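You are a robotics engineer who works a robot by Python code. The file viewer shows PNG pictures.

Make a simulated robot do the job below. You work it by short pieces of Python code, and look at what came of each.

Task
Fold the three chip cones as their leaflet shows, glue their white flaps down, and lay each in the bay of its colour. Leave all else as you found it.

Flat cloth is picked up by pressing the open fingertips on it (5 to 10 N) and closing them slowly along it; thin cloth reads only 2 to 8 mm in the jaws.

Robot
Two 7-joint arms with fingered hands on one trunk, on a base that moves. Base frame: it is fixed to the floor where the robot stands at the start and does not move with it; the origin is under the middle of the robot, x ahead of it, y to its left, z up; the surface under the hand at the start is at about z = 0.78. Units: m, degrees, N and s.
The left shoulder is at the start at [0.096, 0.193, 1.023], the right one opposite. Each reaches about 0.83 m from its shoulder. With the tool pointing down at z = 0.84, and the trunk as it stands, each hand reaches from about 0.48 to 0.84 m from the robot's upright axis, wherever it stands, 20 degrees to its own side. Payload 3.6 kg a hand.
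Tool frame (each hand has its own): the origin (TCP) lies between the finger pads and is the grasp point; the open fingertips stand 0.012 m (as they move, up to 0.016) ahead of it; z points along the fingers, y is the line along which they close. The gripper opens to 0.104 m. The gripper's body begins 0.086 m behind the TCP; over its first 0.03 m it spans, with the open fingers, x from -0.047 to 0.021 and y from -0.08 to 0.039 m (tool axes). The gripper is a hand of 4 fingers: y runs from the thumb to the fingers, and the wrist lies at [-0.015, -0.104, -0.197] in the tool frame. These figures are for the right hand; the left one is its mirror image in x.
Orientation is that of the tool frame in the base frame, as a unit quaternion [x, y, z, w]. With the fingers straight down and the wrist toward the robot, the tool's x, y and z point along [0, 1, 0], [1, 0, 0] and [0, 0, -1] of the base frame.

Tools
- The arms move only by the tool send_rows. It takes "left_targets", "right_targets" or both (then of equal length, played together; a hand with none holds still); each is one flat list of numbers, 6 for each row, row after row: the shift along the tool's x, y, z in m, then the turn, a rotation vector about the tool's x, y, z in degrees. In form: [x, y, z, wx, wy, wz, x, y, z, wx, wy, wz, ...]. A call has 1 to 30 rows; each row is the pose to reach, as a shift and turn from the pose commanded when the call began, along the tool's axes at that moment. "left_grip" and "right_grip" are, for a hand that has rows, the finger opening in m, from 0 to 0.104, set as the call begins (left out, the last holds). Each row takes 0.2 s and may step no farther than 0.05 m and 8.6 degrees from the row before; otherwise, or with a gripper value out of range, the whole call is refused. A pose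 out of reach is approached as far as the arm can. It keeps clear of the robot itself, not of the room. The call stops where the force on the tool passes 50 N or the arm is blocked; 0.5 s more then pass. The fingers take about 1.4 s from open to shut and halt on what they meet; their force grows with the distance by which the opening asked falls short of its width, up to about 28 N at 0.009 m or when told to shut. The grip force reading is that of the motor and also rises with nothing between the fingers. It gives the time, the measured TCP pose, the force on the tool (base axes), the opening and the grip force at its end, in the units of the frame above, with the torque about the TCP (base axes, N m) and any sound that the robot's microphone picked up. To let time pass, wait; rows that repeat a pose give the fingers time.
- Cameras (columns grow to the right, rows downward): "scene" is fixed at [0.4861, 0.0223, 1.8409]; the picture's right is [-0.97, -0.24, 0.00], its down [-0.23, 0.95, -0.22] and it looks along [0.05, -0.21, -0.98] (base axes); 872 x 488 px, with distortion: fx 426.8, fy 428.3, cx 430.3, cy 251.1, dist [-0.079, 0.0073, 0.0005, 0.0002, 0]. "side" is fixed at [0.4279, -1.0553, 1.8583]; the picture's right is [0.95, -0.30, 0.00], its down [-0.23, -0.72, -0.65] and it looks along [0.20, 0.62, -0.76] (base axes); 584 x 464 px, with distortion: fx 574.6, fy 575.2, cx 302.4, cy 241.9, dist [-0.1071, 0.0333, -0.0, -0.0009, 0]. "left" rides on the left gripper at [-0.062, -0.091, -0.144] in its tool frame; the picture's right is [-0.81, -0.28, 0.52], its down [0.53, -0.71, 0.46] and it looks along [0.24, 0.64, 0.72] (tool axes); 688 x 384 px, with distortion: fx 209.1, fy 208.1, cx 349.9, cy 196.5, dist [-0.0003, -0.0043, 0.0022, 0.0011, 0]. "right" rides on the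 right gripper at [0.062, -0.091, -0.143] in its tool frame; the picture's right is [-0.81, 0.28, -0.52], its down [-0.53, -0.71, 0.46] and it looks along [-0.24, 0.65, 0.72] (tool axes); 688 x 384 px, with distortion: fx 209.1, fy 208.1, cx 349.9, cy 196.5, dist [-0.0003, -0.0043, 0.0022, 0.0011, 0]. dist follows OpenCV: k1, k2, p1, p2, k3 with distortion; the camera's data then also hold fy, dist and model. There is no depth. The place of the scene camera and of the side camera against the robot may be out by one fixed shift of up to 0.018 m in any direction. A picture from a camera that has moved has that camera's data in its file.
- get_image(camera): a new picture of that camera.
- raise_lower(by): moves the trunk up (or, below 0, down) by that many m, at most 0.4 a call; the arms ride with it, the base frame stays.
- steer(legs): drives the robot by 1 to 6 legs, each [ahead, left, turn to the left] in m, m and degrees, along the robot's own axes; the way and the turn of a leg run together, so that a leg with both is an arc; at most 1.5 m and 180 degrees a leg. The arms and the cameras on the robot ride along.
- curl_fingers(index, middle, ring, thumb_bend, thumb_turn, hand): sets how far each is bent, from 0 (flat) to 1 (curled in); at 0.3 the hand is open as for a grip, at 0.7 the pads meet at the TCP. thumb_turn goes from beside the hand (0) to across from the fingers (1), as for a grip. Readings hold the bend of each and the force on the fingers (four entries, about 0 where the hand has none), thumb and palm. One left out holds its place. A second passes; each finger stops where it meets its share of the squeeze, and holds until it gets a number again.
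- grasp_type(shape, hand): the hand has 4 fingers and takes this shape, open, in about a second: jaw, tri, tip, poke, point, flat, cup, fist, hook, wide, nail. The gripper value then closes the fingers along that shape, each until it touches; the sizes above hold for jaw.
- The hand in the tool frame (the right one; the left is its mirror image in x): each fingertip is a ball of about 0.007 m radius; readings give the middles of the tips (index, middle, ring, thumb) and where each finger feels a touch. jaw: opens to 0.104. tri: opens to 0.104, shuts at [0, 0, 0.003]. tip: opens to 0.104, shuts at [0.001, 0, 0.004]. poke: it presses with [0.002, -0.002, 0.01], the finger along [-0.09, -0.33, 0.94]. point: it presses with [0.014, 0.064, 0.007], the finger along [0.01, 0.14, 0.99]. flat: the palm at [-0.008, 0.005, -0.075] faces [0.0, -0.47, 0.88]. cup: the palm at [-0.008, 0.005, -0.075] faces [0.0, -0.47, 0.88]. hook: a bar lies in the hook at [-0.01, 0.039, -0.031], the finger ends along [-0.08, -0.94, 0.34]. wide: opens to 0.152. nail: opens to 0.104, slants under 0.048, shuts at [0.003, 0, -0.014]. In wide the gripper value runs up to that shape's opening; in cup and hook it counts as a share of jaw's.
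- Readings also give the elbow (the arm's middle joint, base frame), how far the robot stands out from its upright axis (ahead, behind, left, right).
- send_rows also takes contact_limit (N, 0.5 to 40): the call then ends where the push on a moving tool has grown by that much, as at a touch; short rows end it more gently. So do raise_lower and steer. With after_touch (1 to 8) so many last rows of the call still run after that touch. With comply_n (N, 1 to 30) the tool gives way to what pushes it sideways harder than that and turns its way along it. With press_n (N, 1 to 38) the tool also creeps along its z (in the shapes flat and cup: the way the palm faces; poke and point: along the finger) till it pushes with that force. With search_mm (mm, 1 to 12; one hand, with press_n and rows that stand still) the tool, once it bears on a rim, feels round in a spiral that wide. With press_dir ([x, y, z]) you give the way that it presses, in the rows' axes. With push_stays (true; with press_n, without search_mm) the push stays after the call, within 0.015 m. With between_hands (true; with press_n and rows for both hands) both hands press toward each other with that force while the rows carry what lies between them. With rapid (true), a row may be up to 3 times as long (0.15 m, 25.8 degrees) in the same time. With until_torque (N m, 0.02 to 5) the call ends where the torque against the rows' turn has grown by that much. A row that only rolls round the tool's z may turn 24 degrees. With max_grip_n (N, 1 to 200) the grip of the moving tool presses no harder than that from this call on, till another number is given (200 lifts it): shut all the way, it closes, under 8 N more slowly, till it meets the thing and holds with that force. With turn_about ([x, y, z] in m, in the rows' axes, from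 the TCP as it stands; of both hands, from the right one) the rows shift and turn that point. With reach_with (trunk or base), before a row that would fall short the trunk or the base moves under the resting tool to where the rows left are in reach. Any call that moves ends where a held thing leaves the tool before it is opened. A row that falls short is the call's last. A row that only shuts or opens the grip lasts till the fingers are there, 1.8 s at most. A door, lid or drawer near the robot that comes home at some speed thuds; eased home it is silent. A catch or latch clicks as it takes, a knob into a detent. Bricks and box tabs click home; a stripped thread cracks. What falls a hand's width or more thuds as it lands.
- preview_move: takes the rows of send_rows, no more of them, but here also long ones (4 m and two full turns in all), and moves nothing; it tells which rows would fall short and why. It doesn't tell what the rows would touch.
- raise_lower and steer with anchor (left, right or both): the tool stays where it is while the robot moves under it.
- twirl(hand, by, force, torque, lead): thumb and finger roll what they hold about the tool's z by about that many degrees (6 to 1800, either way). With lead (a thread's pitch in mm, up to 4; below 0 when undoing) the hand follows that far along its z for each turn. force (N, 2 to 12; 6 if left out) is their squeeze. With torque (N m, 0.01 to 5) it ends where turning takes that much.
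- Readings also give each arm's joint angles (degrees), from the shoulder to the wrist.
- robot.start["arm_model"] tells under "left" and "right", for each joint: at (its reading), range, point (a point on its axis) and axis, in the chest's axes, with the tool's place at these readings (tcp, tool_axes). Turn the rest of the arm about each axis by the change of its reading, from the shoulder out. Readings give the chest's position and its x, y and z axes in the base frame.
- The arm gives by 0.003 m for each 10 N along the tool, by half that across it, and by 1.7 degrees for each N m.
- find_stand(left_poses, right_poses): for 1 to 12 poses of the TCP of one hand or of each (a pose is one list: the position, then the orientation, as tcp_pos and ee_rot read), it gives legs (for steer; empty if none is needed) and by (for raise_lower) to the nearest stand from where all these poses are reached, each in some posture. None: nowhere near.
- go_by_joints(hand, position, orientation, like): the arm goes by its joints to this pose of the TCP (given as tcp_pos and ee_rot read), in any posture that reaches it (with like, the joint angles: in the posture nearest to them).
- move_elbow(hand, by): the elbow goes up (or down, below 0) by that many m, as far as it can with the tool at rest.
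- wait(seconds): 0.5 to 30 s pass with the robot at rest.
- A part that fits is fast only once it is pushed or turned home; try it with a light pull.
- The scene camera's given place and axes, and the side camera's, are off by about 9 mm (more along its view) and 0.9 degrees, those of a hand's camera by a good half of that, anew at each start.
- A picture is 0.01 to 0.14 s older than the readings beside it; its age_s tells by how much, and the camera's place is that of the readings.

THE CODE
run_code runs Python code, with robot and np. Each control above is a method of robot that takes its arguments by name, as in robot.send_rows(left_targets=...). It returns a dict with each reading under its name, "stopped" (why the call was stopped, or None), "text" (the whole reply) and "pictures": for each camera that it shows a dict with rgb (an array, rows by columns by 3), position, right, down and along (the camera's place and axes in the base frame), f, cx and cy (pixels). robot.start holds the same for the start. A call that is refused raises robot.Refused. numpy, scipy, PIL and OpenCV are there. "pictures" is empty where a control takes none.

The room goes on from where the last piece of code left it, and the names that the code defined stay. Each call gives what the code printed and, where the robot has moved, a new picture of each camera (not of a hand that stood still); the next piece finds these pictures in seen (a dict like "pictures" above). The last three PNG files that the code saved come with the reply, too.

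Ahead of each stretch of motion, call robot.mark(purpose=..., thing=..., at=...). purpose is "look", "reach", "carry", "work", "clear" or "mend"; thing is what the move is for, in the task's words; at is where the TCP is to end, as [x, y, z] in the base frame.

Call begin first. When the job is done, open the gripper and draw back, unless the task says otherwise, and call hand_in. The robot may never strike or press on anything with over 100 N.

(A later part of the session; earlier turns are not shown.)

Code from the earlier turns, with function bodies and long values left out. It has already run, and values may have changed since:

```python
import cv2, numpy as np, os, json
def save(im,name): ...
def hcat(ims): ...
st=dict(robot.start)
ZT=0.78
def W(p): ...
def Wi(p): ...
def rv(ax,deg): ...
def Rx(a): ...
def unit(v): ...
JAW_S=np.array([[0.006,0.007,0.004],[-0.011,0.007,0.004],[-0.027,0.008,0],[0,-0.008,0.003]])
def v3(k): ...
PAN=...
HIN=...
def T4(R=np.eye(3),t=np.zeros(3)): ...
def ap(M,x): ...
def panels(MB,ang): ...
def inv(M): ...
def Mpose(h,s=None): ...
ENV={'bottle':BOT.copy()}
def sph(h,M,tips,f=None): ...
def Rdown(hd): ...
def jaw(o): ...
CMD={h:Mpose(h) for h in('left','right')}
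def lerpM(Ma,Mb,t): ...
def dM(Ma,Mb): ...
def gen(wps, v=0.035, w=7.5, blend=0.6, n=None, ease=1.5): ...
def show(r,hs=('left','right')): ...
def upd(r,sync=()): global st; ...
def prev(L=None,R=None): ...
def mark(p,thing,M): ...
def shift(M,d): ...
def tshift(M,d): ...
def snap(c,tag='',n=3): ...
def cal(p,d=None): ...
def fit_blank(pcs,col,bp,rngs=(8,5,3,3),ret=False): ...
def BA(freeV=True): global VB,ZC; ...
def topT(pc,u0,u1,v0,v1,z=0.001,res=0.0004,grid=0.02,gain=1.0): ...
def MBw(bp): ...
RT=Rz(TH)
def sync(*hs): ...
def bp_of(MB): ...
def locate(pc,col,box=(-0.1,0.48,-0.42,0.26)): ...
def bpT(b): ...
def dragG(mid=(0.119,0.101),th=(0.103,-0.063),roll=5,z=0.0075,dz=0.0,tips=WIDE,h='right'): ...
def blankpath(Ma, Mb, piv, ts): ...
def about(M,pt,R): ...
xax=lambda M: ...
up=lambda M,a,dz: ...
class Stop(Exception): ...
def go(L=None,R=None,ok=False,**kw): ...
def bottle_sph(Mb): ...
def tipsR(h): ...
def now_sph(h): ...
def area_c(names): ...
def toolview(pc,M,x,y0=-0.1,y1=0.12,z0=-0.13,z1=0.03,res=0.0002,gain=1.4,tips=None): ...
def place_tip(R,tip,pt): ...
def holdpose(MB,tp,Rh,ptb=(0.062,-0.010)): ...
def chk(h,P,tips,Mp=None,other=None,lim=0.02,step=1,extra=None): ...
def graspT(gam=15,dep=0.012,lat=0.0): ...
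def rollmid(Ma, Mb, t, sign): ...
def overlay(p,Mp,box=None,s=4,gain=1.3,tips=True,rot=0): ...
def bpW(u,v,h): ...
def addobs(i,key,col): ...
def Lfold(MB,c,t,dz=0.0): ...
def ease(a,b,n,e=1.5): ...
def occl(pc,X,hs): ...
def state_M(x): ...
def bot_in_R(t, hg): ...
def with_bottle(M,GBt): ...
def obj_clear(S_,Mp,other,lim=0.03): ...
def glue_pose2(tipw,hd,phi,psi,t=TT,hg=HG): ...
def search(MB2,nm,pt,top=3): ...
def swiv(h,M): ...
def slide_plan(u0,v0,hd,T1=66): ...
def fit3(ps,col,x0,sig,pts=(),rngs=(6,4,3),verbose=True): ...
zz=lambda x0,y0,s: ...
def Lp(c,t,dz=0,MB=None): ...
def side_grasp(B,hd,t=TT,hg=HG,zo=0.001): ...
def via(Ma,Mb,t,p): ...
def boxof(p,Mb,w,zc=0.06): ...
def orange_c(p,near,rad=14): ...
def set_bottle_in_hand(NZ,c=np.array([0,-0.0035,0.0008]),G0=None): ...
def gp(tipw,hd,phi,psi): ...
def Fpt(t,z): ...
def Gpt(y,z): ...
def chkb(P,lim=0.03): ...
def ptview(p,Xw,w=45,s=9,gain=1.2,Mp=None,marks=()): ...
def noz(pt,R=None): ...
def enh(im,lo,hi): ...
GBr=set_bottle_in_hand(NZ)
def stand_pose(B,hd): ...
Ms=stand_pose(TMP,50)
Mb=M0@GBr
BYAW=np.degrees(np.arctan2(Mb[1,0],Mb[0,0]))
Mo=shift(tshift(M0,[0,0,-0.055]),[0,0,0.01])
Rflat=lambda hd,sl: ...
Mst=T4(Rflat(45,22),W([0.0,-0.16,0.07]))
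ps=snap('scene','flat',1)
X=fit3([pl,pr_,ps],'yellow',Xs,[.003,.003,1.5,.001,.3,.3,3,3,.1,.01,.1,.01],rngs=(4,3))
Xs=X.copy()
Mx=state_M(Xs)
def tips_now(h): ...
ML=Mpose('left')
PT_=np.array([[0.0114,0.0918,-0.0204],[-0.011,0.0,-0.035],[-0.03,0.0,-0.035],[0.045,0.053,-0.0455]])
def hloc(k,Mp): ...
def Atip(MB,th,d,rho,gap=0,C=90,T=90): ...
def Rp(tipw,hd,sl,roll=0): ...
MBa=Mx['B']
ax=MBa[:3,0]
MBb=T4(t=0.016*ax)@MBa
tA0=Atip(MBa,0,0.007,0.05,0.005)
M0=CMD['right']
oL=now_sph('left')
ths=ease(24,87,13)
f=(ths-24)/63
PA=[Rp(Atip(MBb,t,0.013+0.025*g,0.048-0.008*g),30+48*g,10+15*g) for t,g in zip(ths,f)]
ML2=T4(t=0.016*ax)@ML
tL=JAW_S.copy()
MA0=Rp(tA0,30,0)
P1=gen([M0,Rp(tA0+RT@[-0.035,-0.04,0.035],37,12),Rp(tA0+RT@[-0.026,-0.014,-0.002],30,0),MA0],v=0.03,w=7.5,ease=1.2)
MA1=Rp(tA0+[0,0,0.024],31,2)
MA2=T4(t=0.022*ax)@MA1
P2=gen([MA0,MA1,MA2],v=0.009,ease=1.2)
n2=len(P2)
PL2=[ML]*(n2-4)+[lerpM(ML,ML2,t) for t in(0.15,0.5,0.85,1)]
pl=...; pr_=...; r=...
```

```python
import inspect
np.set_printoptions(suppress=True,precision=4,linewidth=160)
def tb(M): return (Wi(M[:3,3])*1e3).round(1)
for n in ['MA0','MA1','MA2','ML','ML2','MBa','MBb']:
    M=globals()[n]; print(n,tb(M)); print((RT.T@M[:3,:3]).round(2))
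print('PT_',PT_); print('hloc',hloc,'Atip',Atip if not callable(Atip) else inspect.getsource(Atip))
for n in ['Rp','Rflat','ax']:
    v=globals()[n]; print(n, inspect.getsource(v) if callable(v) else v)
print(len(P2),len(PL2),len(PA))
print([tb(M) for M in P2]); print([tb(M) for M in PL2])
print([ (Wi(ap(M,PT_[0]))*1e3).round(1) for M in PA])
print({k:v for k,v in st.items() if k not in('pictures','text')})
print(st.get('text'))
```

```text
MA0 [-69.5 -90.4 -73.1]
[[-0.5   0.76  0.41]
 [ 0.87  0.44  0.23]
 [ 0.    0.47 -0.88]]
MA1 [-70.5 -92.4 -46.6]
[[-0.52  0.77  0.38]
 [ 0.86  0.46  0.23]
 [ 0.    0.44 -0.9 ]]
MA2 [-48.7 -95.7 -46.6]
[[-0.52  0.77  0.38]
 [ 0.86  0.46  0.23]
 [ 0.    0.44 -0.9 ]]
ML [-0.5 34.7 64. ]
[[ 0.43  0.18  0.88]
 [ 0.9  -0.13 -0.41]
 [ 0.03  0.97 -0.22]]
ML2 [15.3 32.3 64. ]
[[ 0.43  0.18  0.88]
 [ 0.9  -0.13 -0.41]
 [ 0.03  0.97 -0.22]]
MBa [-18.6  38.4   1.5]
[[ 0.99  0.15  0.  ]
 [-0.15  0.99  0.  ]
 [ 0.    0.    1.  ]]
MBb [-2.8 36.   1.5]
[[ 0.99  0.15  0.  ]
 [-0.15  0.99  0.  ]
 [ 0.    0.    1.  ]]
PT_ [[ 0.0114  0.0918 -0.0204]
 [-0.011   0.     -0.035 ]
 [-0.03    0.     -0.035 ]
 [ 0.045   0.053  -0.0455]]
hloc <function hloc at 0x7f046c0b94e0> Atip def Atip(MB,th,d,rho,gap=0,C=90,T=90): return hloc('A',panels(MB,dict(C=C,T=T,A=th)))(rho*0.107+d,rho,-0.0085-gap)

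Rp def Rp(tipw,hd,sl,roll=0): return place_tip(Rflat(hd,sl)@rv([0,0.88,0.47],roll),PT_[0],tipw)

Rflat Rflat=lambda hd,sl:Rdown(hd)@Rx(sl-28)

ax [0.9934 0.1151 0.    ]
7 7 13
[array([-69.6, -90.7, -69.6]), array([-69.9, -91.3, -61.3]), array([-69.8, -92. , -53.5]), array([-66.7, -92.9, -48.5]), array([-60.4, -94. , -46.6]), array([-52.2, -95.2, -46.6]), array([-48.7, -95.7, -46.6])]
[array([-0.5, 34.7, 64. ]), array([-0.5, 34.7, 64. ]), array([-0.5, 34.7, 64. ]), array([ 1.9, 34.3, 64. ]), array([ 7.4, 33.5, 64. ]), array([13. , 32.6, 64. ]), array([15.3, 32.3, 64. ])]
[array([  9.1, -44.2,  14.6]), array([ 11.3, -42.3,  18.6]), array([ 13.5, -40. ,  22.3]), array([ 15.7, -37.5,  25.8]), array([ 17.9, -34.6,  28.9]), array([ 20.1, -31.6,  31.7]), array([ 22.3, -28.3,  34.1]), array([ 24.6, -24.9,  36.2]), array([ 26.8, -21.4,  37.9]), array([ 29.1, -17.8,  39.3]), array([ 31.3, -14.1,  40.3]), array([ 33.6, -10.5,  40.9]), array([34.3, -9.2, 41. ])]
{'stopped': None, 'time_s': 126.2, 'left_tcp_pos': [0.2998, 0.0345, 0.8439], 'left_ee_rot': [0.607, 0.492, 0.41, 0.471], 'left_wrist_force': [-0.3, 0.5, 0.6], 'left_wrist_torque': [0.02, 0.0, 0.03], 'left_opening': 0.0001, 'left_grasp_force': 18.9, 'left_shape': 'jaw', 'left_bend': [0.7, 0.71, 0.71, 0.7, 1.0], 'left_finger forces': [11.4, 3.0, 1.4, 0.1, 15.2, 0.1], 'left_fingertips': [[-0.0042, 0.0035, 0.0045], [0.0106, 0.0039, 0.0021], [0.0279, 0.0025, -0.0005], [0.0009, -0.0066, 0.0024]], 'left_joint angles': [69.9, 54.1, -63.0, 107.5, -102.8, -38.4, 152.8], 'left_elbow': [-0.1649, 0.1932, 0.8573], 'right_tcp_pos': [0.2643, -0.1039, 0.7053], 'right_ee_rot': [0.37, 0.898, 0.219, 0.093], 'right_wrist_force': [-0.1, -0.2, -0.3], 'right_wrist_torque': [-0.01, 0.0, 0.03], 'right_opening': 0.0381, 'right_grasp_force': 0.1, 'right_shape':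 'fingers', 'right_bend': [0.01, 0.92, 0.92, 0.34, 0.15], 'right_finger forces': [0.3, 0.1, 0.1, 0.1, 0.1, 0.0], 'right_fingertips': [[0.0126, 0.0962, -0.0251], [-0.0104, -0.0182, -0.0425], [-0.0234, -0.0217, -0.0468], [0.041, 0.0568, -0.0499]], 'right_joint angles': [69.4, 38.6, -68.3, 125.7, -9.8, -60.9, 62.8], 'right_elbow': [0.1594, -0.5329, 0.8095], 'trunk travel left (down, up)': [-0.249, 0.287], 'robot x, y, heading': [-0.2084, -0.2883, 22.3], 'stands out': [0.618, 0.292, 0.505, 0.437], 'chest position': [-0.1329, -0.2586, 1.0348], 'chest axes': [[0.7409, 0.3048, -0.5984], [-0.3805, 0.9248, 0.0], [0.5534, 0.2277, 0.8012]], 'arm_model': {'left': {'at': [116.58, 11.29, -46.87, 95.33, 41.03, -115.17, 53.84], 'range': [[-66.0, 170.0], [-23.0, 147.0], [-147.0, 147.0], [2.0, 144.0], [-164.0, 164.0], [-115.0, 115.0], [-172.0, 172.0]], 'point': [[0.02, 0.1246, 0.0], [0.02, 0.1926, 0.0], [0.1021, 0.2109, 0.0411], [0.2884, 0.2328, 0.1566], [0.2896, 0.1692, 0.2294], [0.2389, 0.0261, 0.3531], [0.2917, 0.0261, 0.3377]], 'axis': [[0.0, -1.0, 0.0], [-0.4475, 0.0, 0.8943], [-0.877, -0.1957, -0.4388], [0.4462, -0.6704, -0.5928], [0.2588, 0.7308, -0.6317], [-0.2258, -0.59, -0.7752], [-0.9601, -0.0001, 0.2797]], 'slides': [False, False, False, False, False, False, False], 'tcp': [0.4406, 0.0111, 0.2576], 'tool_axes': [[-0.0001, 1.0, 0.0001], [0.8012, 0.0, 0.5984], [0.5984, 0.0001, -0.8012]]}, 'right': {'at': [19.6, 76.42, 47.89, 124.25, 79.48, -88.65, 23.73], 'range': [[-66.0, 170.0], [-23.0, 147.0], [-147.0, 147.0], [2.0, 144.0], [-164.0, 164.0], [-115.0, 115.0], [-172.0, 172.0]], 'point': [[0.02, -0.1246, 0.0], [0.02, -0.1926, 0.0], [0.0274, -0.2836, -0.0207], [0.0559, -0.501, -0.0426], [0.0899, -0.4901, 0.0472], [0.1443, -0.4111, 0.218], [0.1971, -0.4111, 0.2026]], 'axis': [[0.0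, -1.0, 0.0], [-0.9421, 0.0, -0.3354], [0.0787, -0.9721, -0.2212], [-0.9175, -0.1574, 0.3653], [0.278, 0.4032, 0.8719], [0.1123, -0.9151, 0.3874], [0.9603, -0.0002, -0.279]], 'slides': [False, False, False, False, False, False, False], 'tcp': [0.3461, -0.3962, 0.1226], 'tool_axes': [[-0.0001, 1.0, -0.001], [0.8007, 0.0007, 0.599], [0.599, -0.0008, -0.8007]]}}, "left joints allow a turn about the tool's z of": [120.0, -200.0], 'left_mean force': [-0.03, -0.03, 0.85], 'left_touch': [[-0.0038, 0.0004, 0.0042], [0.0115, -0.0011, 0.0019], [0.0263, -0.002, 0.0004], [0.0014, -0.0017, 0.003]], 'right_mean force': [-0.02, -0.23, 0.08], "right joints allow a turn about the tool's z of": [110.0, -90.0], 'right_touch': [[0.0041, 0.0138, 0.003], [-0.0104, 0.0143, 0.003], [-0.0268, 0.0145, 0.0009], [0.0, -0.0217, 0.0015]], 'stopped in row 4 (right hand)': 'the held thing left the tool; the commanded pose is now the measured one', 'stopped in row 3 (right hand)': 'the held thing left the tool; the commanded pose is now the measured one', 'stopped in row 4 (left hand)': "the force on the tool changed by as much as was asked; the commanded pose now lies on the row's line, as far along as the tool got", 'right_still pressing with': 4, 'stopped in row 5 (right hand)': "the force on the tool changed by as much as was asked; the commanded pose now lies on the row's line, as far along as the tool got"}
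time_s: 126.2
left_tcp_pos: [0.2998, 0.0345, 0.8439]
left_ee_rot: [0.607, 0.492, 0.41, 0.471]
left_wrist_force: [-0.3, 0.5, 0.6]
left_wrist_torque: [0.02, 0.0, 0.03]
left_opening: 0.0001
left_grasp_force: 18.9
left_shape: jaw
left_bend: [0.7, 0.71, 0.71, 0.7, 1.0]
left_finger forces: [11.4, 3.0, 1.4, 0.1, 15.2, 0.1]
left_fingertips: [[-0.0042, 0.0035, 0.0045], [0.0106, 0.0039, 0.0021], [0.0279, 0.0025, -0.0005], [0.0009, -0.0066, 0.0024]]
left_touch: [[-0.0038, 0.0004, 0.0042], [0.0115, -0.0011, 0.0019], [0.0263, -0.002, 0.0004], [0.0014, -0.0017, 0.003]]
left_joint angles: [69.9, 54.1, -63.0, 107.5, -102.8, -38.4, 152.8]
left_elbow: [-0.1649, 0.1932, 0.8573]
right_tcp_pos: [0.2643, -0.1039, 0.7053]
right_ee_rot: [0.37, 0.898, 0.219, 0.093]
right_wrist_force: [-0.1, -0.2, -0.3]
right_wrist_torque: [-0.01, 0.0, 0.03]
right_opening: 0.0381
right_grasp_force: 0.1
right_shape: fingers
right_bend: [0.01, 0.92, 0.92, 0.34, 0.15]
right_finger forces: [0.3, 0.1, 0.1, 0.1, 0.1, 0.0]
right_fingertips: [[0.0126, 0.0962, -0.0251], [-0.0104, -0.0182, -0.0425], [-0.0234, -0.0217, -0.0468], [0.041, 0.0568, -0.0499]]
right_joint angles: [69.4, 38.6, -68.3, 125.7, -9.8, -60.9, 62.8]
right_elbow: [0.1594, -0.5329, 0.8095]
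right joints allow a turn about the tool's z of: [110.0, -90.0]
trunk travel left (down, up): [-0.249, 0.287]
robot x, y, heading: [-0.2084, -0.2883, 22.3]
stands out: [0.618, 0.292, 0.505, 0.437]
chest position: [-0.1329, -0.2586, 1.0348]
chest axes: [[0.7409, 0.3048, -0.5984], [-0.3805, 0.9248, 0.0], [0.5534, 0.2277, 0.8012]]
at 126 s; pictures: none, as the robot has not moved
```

```python
ps=[snap(c,'now',2) for c in('scene','side','left','right')]
Mp=state_M(Xs)
c=ap(Mp['B'],[0.06,0,0.02])
save(hcat([ptview(ps[0],c,60,5,Mp=Mp),ptview(ps[1],c,60,5,Mp=Mp)]),'a.png')
save(overlay(ps[2],Mp,None,2),'b.png'); save(overlay(ps[3],Mp,None,2),'c.png')
print(robot.start.keys())
```

```text
box (np.int64(442), np.int64(303), np.int64(562), np.int64(423))
box (np.int64(81), np.int64(149), np.int64(201), np.int64(269))
dict_keys(['stopped', 'text', 'time_s', 'left_tcp_pos', 'left_ee_rot', 'left_wrist_force', 'left_wrist_torque', 'left_opening', 'left_grasp_force', 'left_shape', 'left_bend', 'left_finger forces', 'left_fingertips', 'left_joint angles', 'left_elbow', 'right_tcp_pos', 'right_ee_rot', 'right_wrist_force', 'right_wrist_torque', 'right_opening', 'right_grasp_force', 'right_shape', 'right_bend', 'right_finger forces', 'right_fingertips', 'right_joint angles', 'right_elbow', 'trunk travel left (down, up)', 'robot x, y, heading', 'stands out', 'chest position', 'chest axes', 'pictures', 'arm_model'])
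at 126 s; pictures: a.png, b.png, c.png
```

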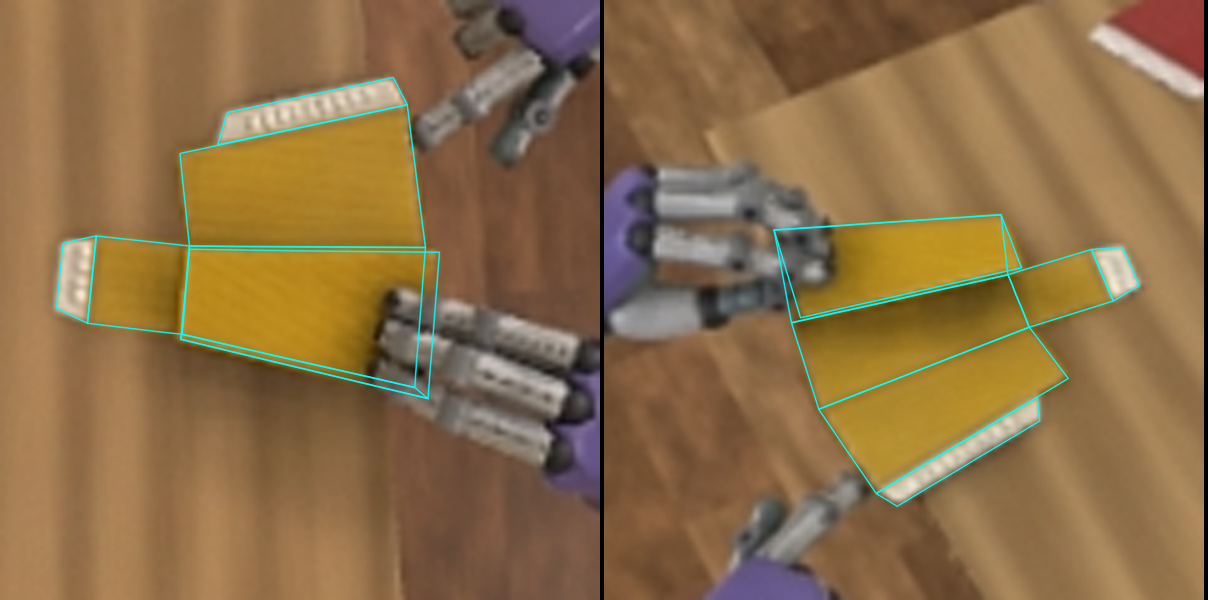

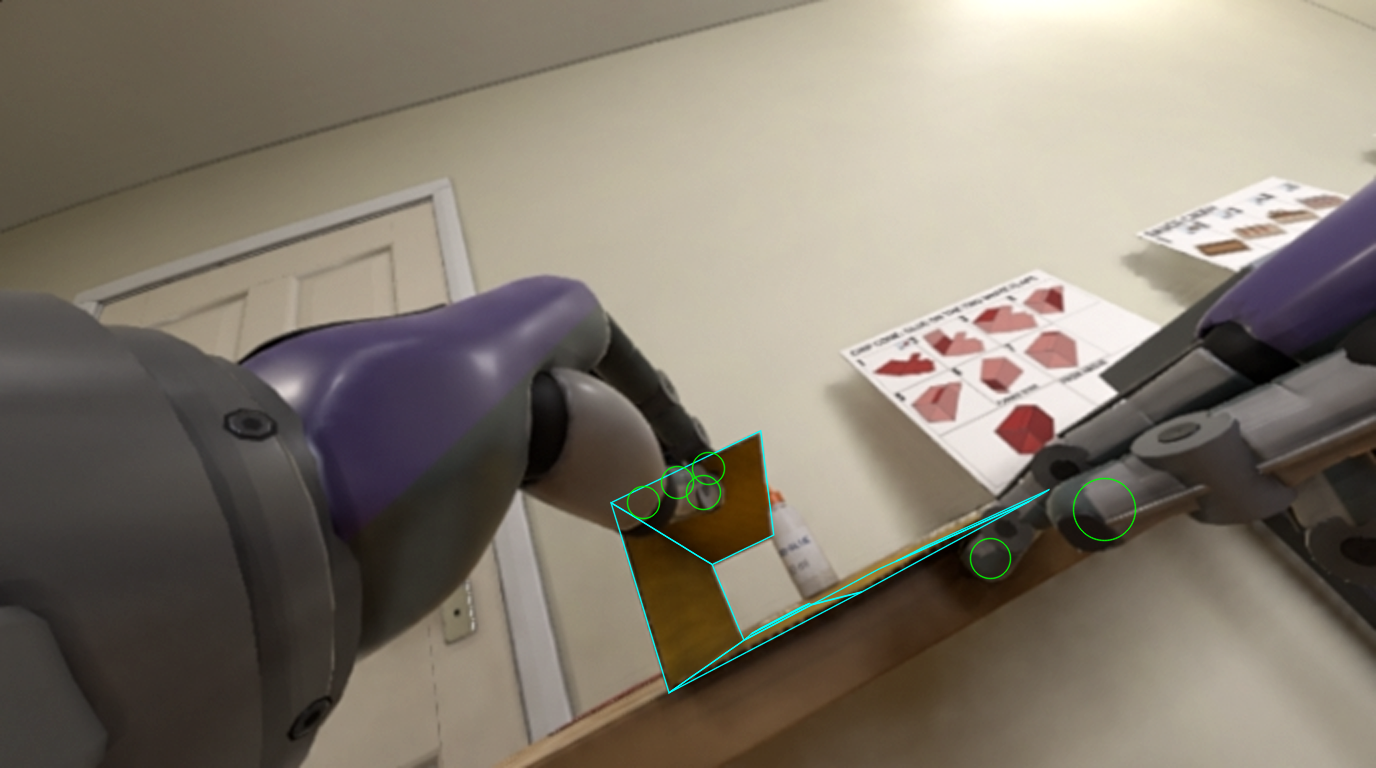

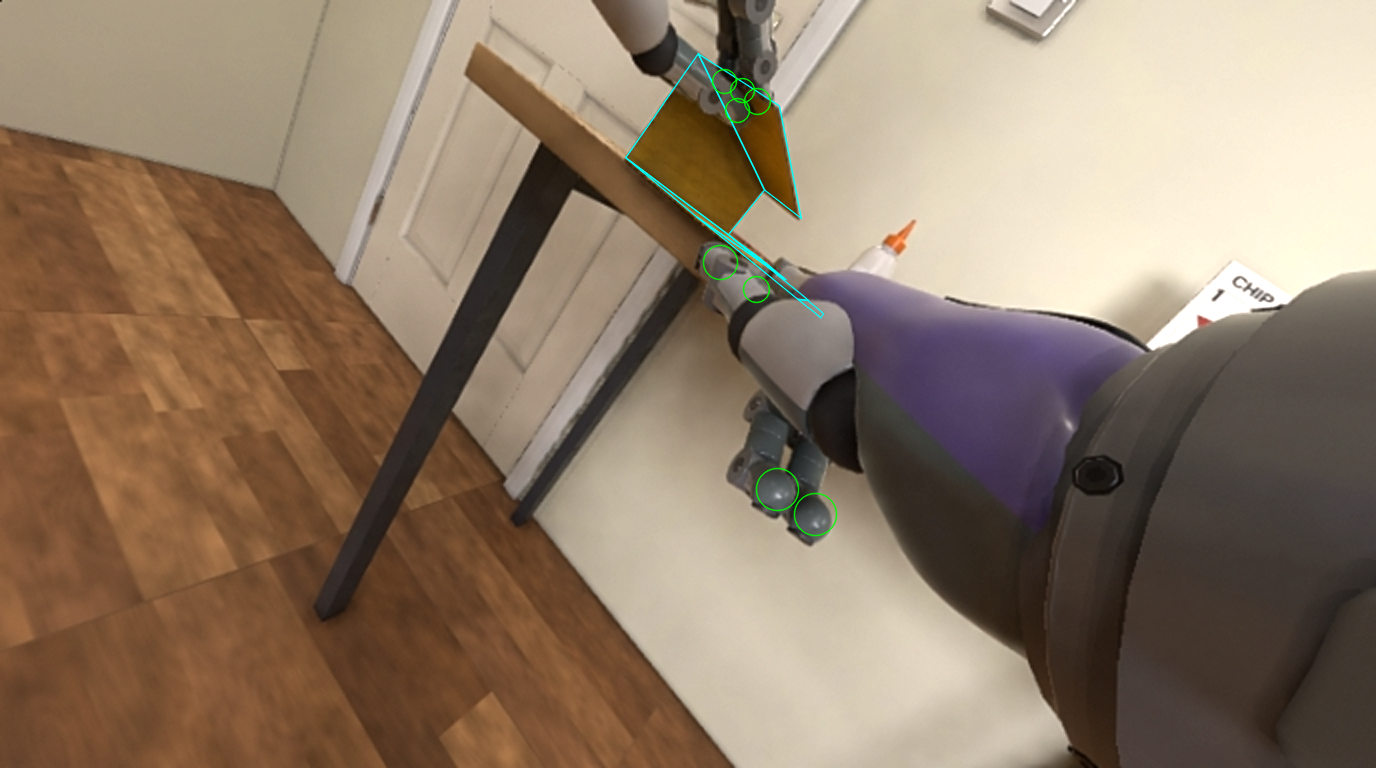

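```python
oldt=PT_[0].copy(); PT_=np.array(st['right_fingertips']); 
fix=lambda M: place_tip(M[:3,:3],PT_[0],ap(M,oldt))
MA1n,MA2n=fix(MA1),fix(MA2); PAn=[fix(M) for M in PA]
sync()
M0_=CMD['right']; dl=MA2n[:3,3]-MA1n[:3,3]
P2=gen([M0_,MA1n,MA2n],v=0.008,w=3,n=7)
print([ (Wi(ap(M,PT_[0]))*1e3).round(1) for M in P2])
Lc=CMD['left']; dL=ML2[:3,3]-ML[:3,3]
fr=[np.linalg.norm(M[:3,3]-ML[:3,3])/np.linalg.norm(dL) for M in PL2]
PL2=[T4(Lc[:3,:3],Lc[:3,3]+f*dL) for f in fr]
print(np.round(fr,2))
chk('right',P2,PT_,other=now_sph('left'))
for M,f in zip(P2,fr):
    MB=T4(MBa[:3,:3],MBa[:3,3]+f*dL); q=ap(inv(MB),ap(M,PT_[0])); print((q*1e3).round(1))
```

```text
[array([-13.6, -42. ,  -5.7]), array([-13.5, -43.1,   1.3]), array([-12.3, -44.2,   7.3]), array([ -8.5, -45.3,  10.9]), array([ -1.9, -46.5,  12. ]), array([  5.9, -47.7,  12. ]), array([  8.4, -48.1,  12. ])]
[0.   0.   0.   0.15 0.5  0.85 1.  ]
right 7 rows margin 16 maxstep 2 (array([ 70.,  38., -68., 126.,  -9., -61.,  62.]), array([ 76.,  40., -67., 125.,  -0., -60.,  60.]))
    table:5(idx7@5)
[ 17.  -78.7  -7.2]
[ 17.3 -79.8  -0.2]
[ 18.6 -80.7   5.8]
[ 20.1 -81.3   9.4]
[ 21.2 -81.5  10.5]
[ 23.5 -81.5  10.5]
[ 23.7 -81.5  10.5]
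at 126 s; pictures: none, as the robot has not moved
```

```python
mark('work','yellow chip cone: fold side up',P2[-1])
r=go(L=PL2,R=P2)
Xn=Xs.copy(); dLt=dL@RT; Xn[0]+=dLt[0]; Xn[1]+=dLt[1]; Xn[8]=22
ps=[snap(c,'A22',2) for c in('scene','side','left','right')]
Xs=fit3(ps,'yellow',Xn,[.003,.003,2,.002,2,2,4,4,8,5,1,1])
Mp=state_M(Xs)
def views(ps,Mp,pt=None,hands=(2,)):
    c=ap(Mp['B'],[0.06,0,0.02]) if pt is None else pt
    save(hcat([ptview(ps[0],c,60,5,Mp=Mp),ptview(ps[1],c,60,5,Mp=Mp)]),'a.png')
    for j,i in enumerate(hands): save(overlay(ps[i],Mp,None,2),'bc'[j]+'.png')
views(ps,Mp)
```

```text
t 127.9 stopped: None
 left: uvz [15.  31.3 65.7] err [-0.4 -1.   1.8] 0.0deg F [-0.4  0.2  0.7] open 0.0001 grip 18.1 ff [11.8, 2.8, 1.3, 0.1, 15.7, 0.0] q [72, 52, -63, 105, -103, -37, 154] el [-400.  305.   75.]
 right: uvz [-49.9 -98.8 -53.5] err [-0.2 -1.1 -0.8] 0.4deg F [ 0.2 -0.8 -1.1] open 0.0385 grip 0.1 ff [0.2, 0.0, 0.1, 0.0, 0.0, 0.0] q [75, 41, -67, 126, 0, -60, 60] el [-266. -486.   48.]
  left_touch: [[-0.0043, 0.0005, 0.0041], [0.0105, -0.002, 0.0015], [0.0272, -0.0032, 0.0001], [0.0014, -0.0027, 0.0029]] | left joints allow a turn about the tool's z of: [120.0, -200.0] | right joints allow a turn about the tool's z of: [110.0, -60.0]
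fit n 227 u,v,z mm [-3.9 33.5  1.6] hd,pitch,roll [-7.1  0.4 -0.6] {'C': 88.5, 'T': 90.6, 'A': 18.9, 'F': -0.3, 'E': 0.1, 'G': 0.0}
box (np.int64(435), np.int64(302), np.int64(555), np.int64(422))
box (np.int64(87), np.int64(147), np.int64(207), np.int64(267))
at 128 s; pictures: scene, right, left, side, a.png, b.png
```

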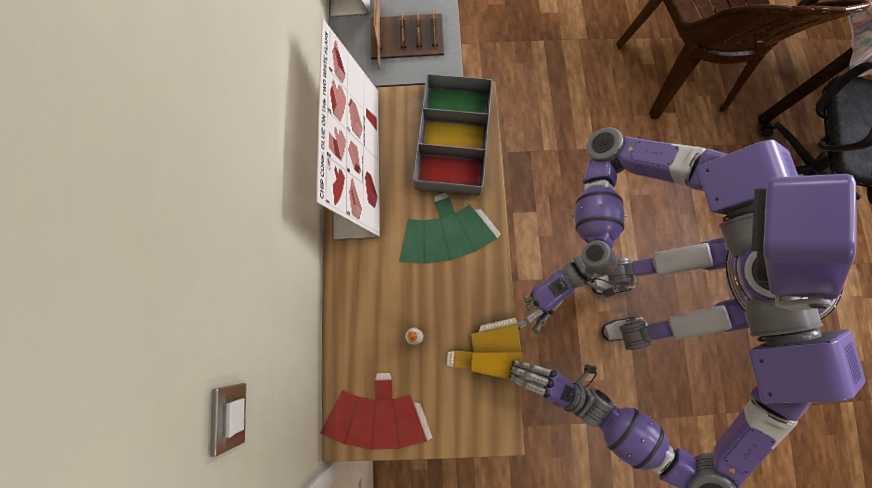

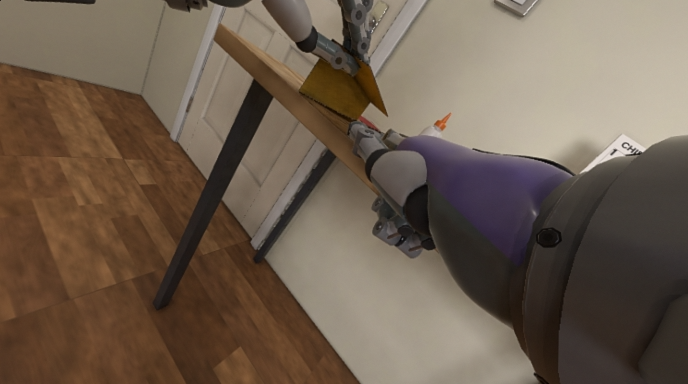

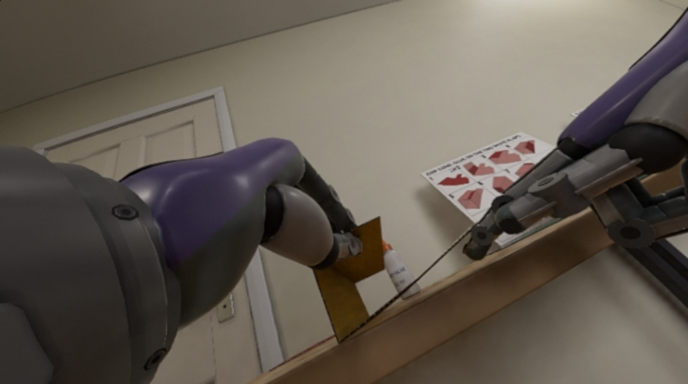

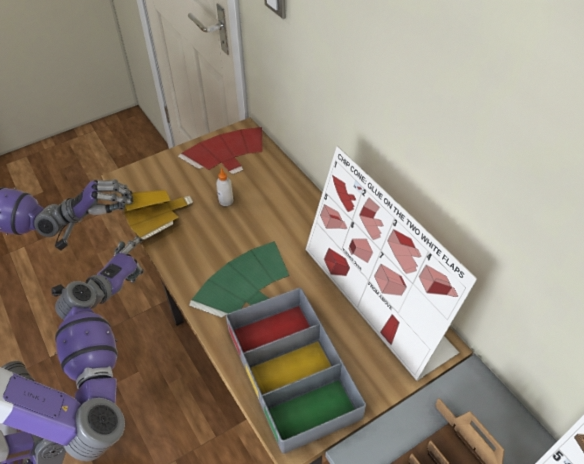

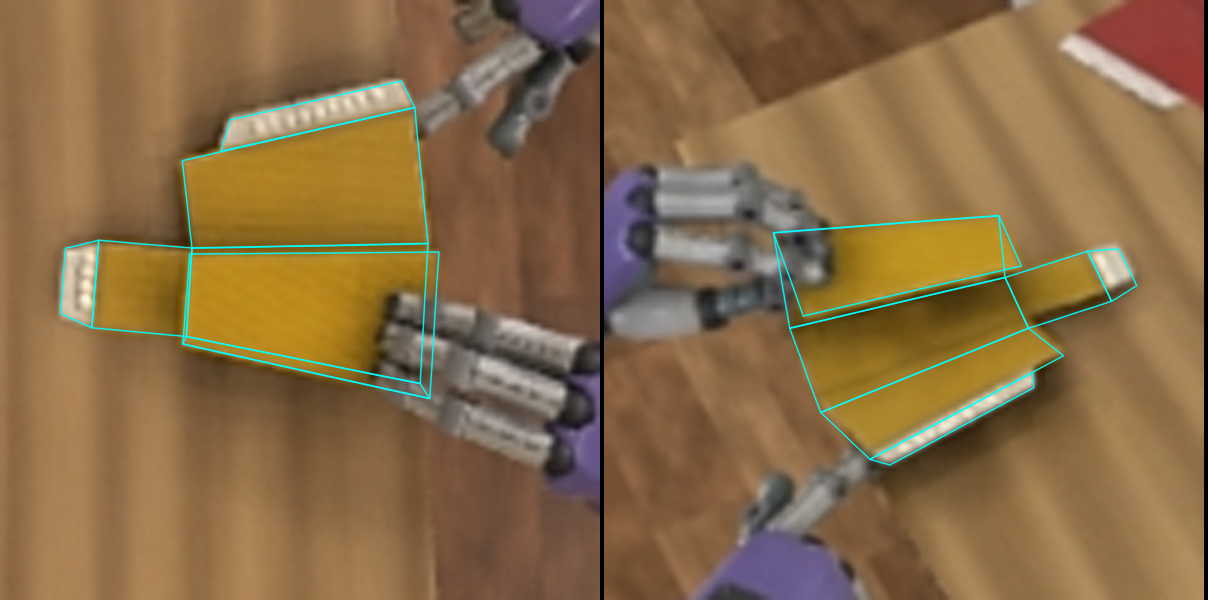

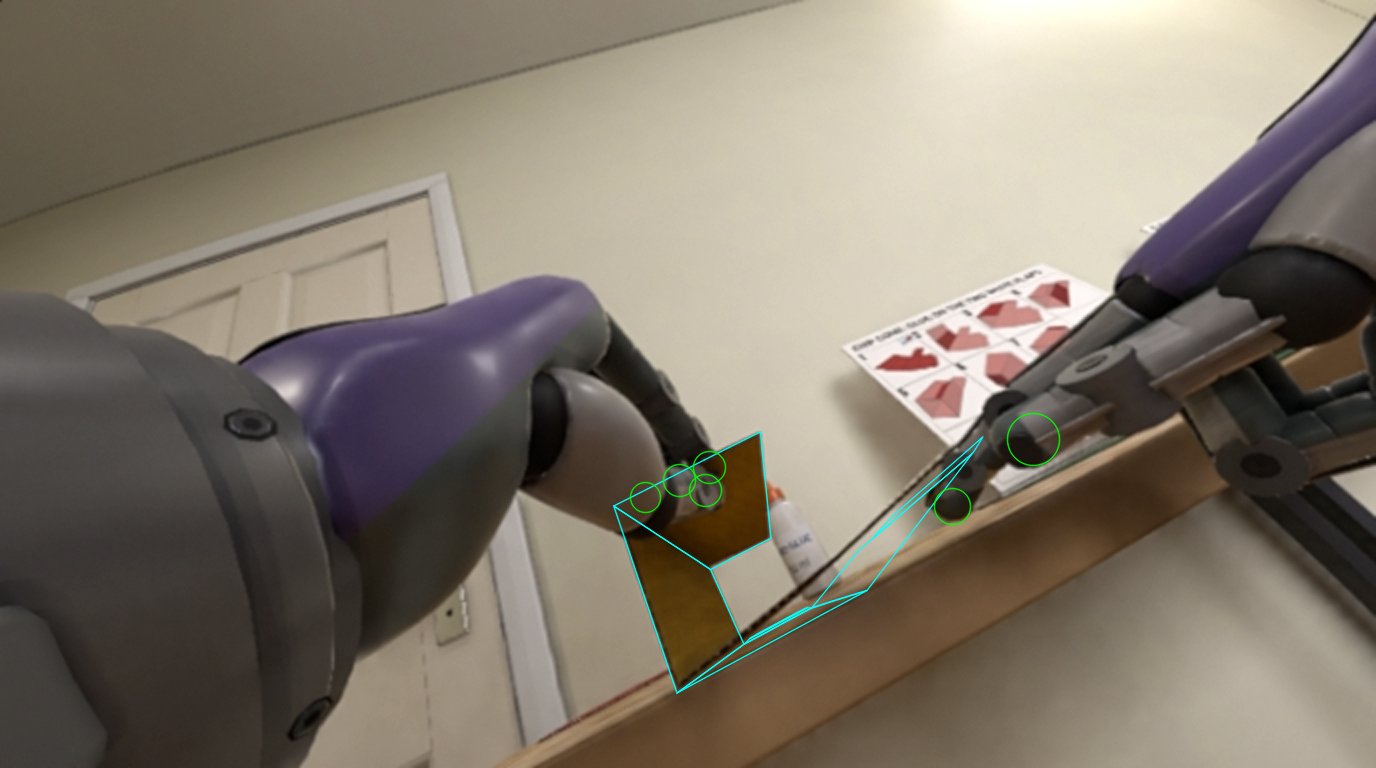

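```python
mark('work','yellow chip cone: hold base down',CMD['left'])
r=upd(robot.curl_fingers(thumb_bend=0.36,hand='left')); show(r)
print(st['left_fingertips'],st['left_bend'],(Wi(ap(Mpose('left'),st['left_fingertips']))*1e3).round(1))
ps=[snap(c,'thumbdown',2) for c in('scene','side','left','right')]
views(ps,Mp)
```

```text
t 129.0 stopped: None
 left: uvz [15.  31.5 66. ] err [-0.3 -0.8  2.1] 0.0deg F [ 0.  -0.3 -0.1] open 0.0398 grip 0.3 ff [0.3, 0.1, 0.2, 0.0, 0.0, 0.0] q [72, 52, -63, 105, -103, -37, 154] el [-401.  306.   76.]
 right: uvz [-50.1 -98.7 -53.6] err [-0.3 -1.  -0.9] 0.3deg F [ 1.   0.5 -0.9] open 0.0385 grip 0.3 ff [0.2, 0.0, 0.0, 0.0, 0.0, 0.0] q [75, 41, -67, 126, 0, -60, 60] el [-266. -486.   48.]
  left_mean force: [-0.1, 0.16, 0.7] | left_touch: [[-0.0042, -0.0014, 0.0042], -, -, -] | right_mean force: [-0.06, -0.17, -0.04]
[[-0.0042, 0.0035, 0.0045], [0.0106, 0.0039, 0.0021], [0.0273, 0.0022, -0.0005], [0.006, -0.0503, 0.0032]] [0.69, 0.71, 0.71, 0.35, 1.0] [[17.8 25.4 68.3]
 [22.2 39.7 69.7]
 [26.8 56.  69.2]
 [11.2 41.9 16.5]]
box (np.int64(435), np.int64(302), np.int64(555), np.int64(422))
box (np.int64(87), np.int64(147), np.int64(207), np.int64(267))
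at 129 s; pictures: scene, left, side, a.png, b.png
```

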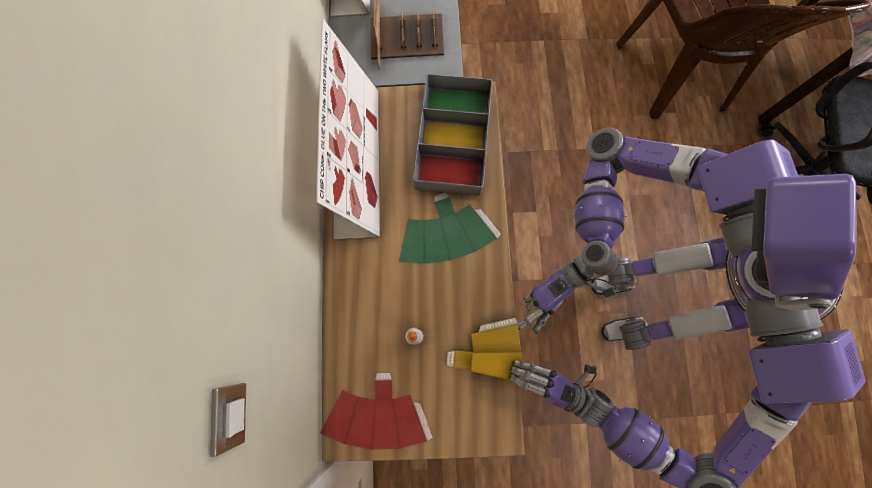

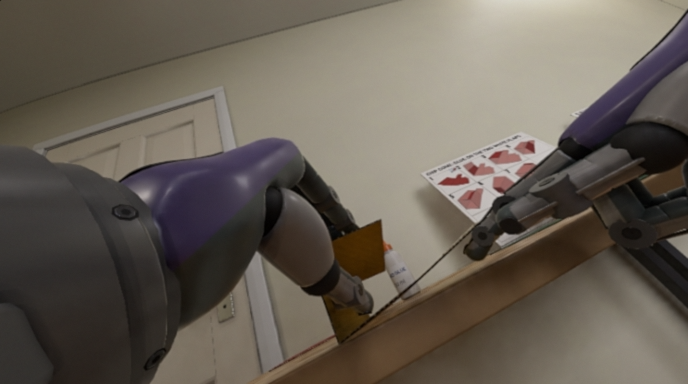

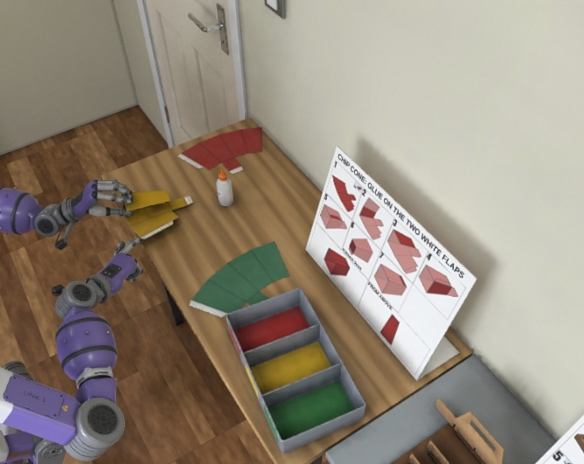

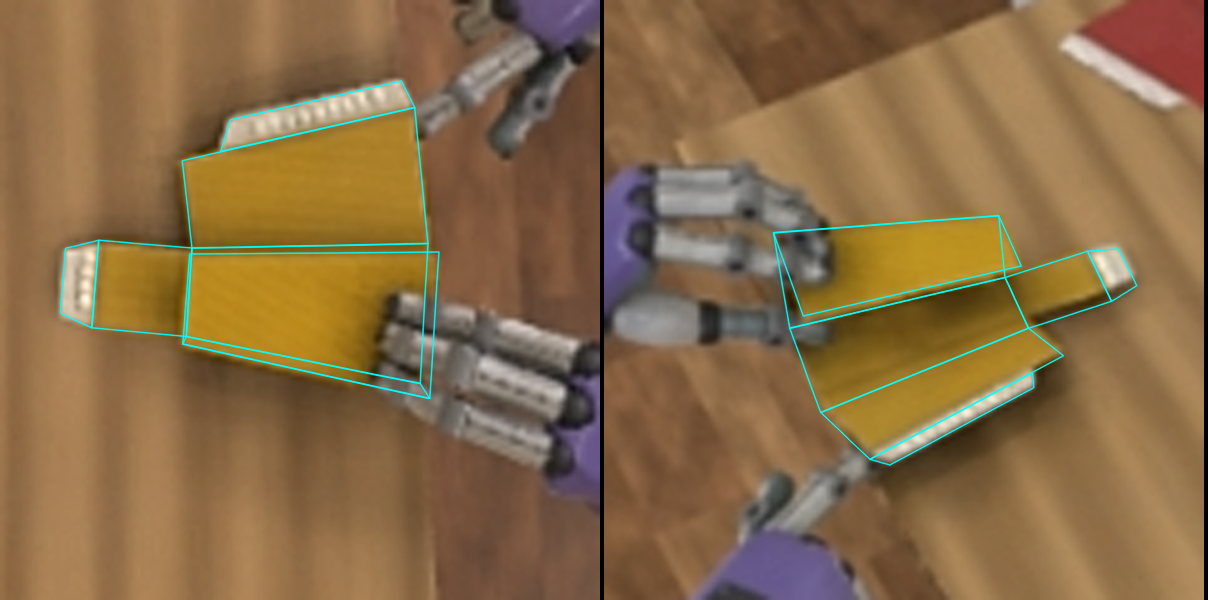

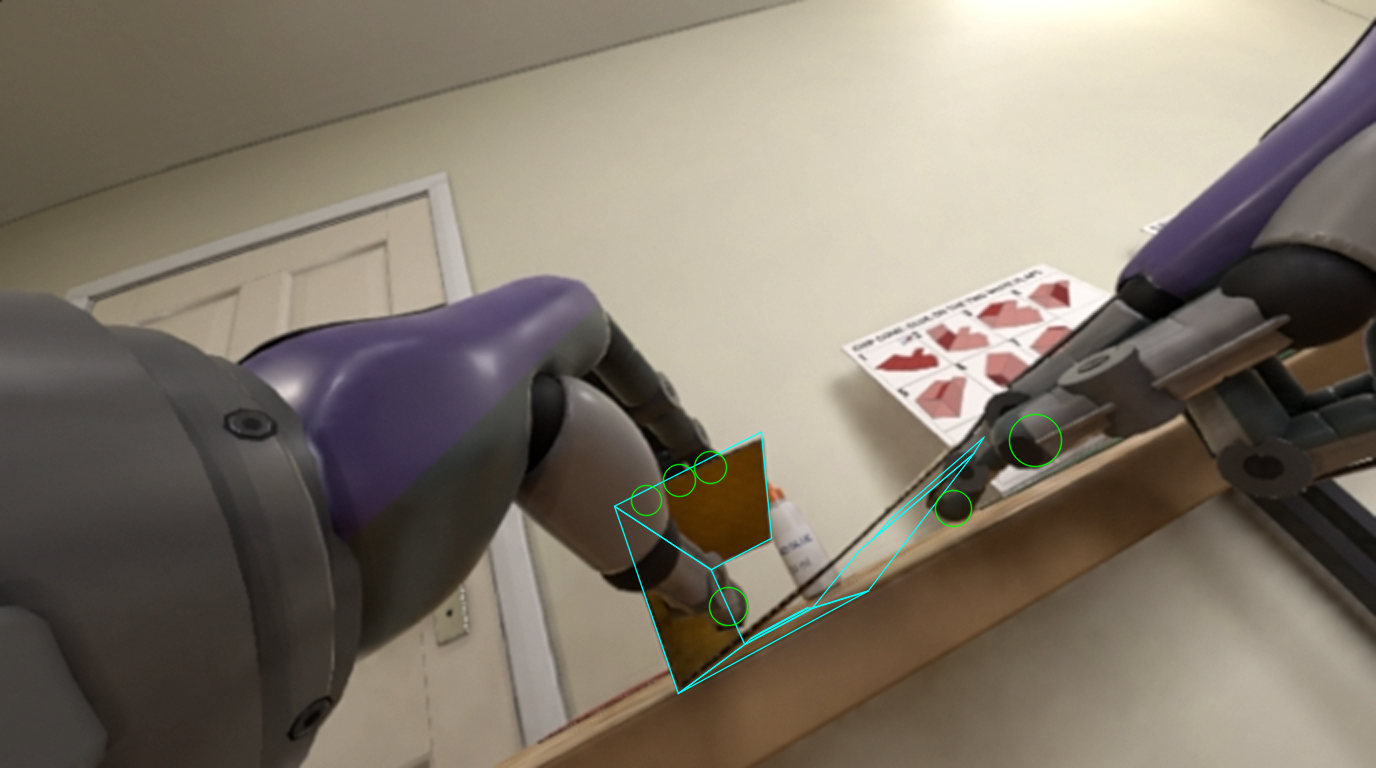

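```python
r=upd(robot.curl_fingers(thumb_bend=0.29,hand='left')); show(r)
print(st['left_fingertips'],st['left_bend'],(Wi(ap(Mpose('left'),st['left_fingertips']))*1e3).round(1))
ps=[snap(c,'thumbdown',2) for c in('scene','side','left','right')]
Xs=fit3(ps,'yellow',Xs,[.003,.003,2,.002,2,3,4,4,8,5,1,1]); Mp=state_M(Xs)
views(ps,Mp)
```

```text
t 130.1 stopped: None
 left: uvz [15.7 30.9 70.1] err [ 0.4 -1.4  6.2] 0.5deg F [-0.3 -1.7  7.4] open 0.051 grip 3.7 ff [0.4, 0.0, 0.1, 0.1, 7.0, 0.0] q [72, 52, -63, 105, -103, -37, 154] el [-399.  305.   77.]
 right: uvz [-50.4 -98.8 -53.4] err [-0.7 -1.1 -0.7] 0.3deg F [-1.3  0.2  0.1] open 0.0384 grip 0.2 ff [0.6, 0.0, 0.0, 0.0, 0.1, 0.1] q [75, 41, -67, 126, 0, -60, 60] el [-266. -486.   48.]
  left_mean force: [0.6, -0.09, 4.18] | left_touch: [[-0.0046, -0.0023, 0.0047], -, -, [0.0068, -0.0683, 0.0058]] | right_mean force: [0.06, -0.31, -0.46] | right_touch: [[0.0125, 0.0927, -0.0389], -, -, -]
[[-0.0042, 0.0035, 0.0045], [0.0106, 0.0039, 0.0021], [0.0273, 0.0022, -0.0005], [0.009, -0.0601, -0.0005]] [0.69, 0.71, 0.71, 0.35, 1.0] [[18.5 24.8 72.4]
 [22.8 39.1 73.9]
 [27.4 55.5 73.4]
 [ 8.5 46.7 11.9]]
fit n 332 u,v,z mm [-4.2 33.6  1. ] hd,pitch,roll [-5.7 -0.3 -1.2] {'C': 89.6, 'T': 88.0, 'A': 21.6, 'F': -1.0, 'E': 0.2, 'G': 0.0}
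box (np.int64(435), np.int64(303), np.int64(555), np.int64(423))
box (np.int64(87), np.int64(147), np.int64(207), np.int64(267))
at 130 s; pictures: scene, left, side, a.png, b.png
```

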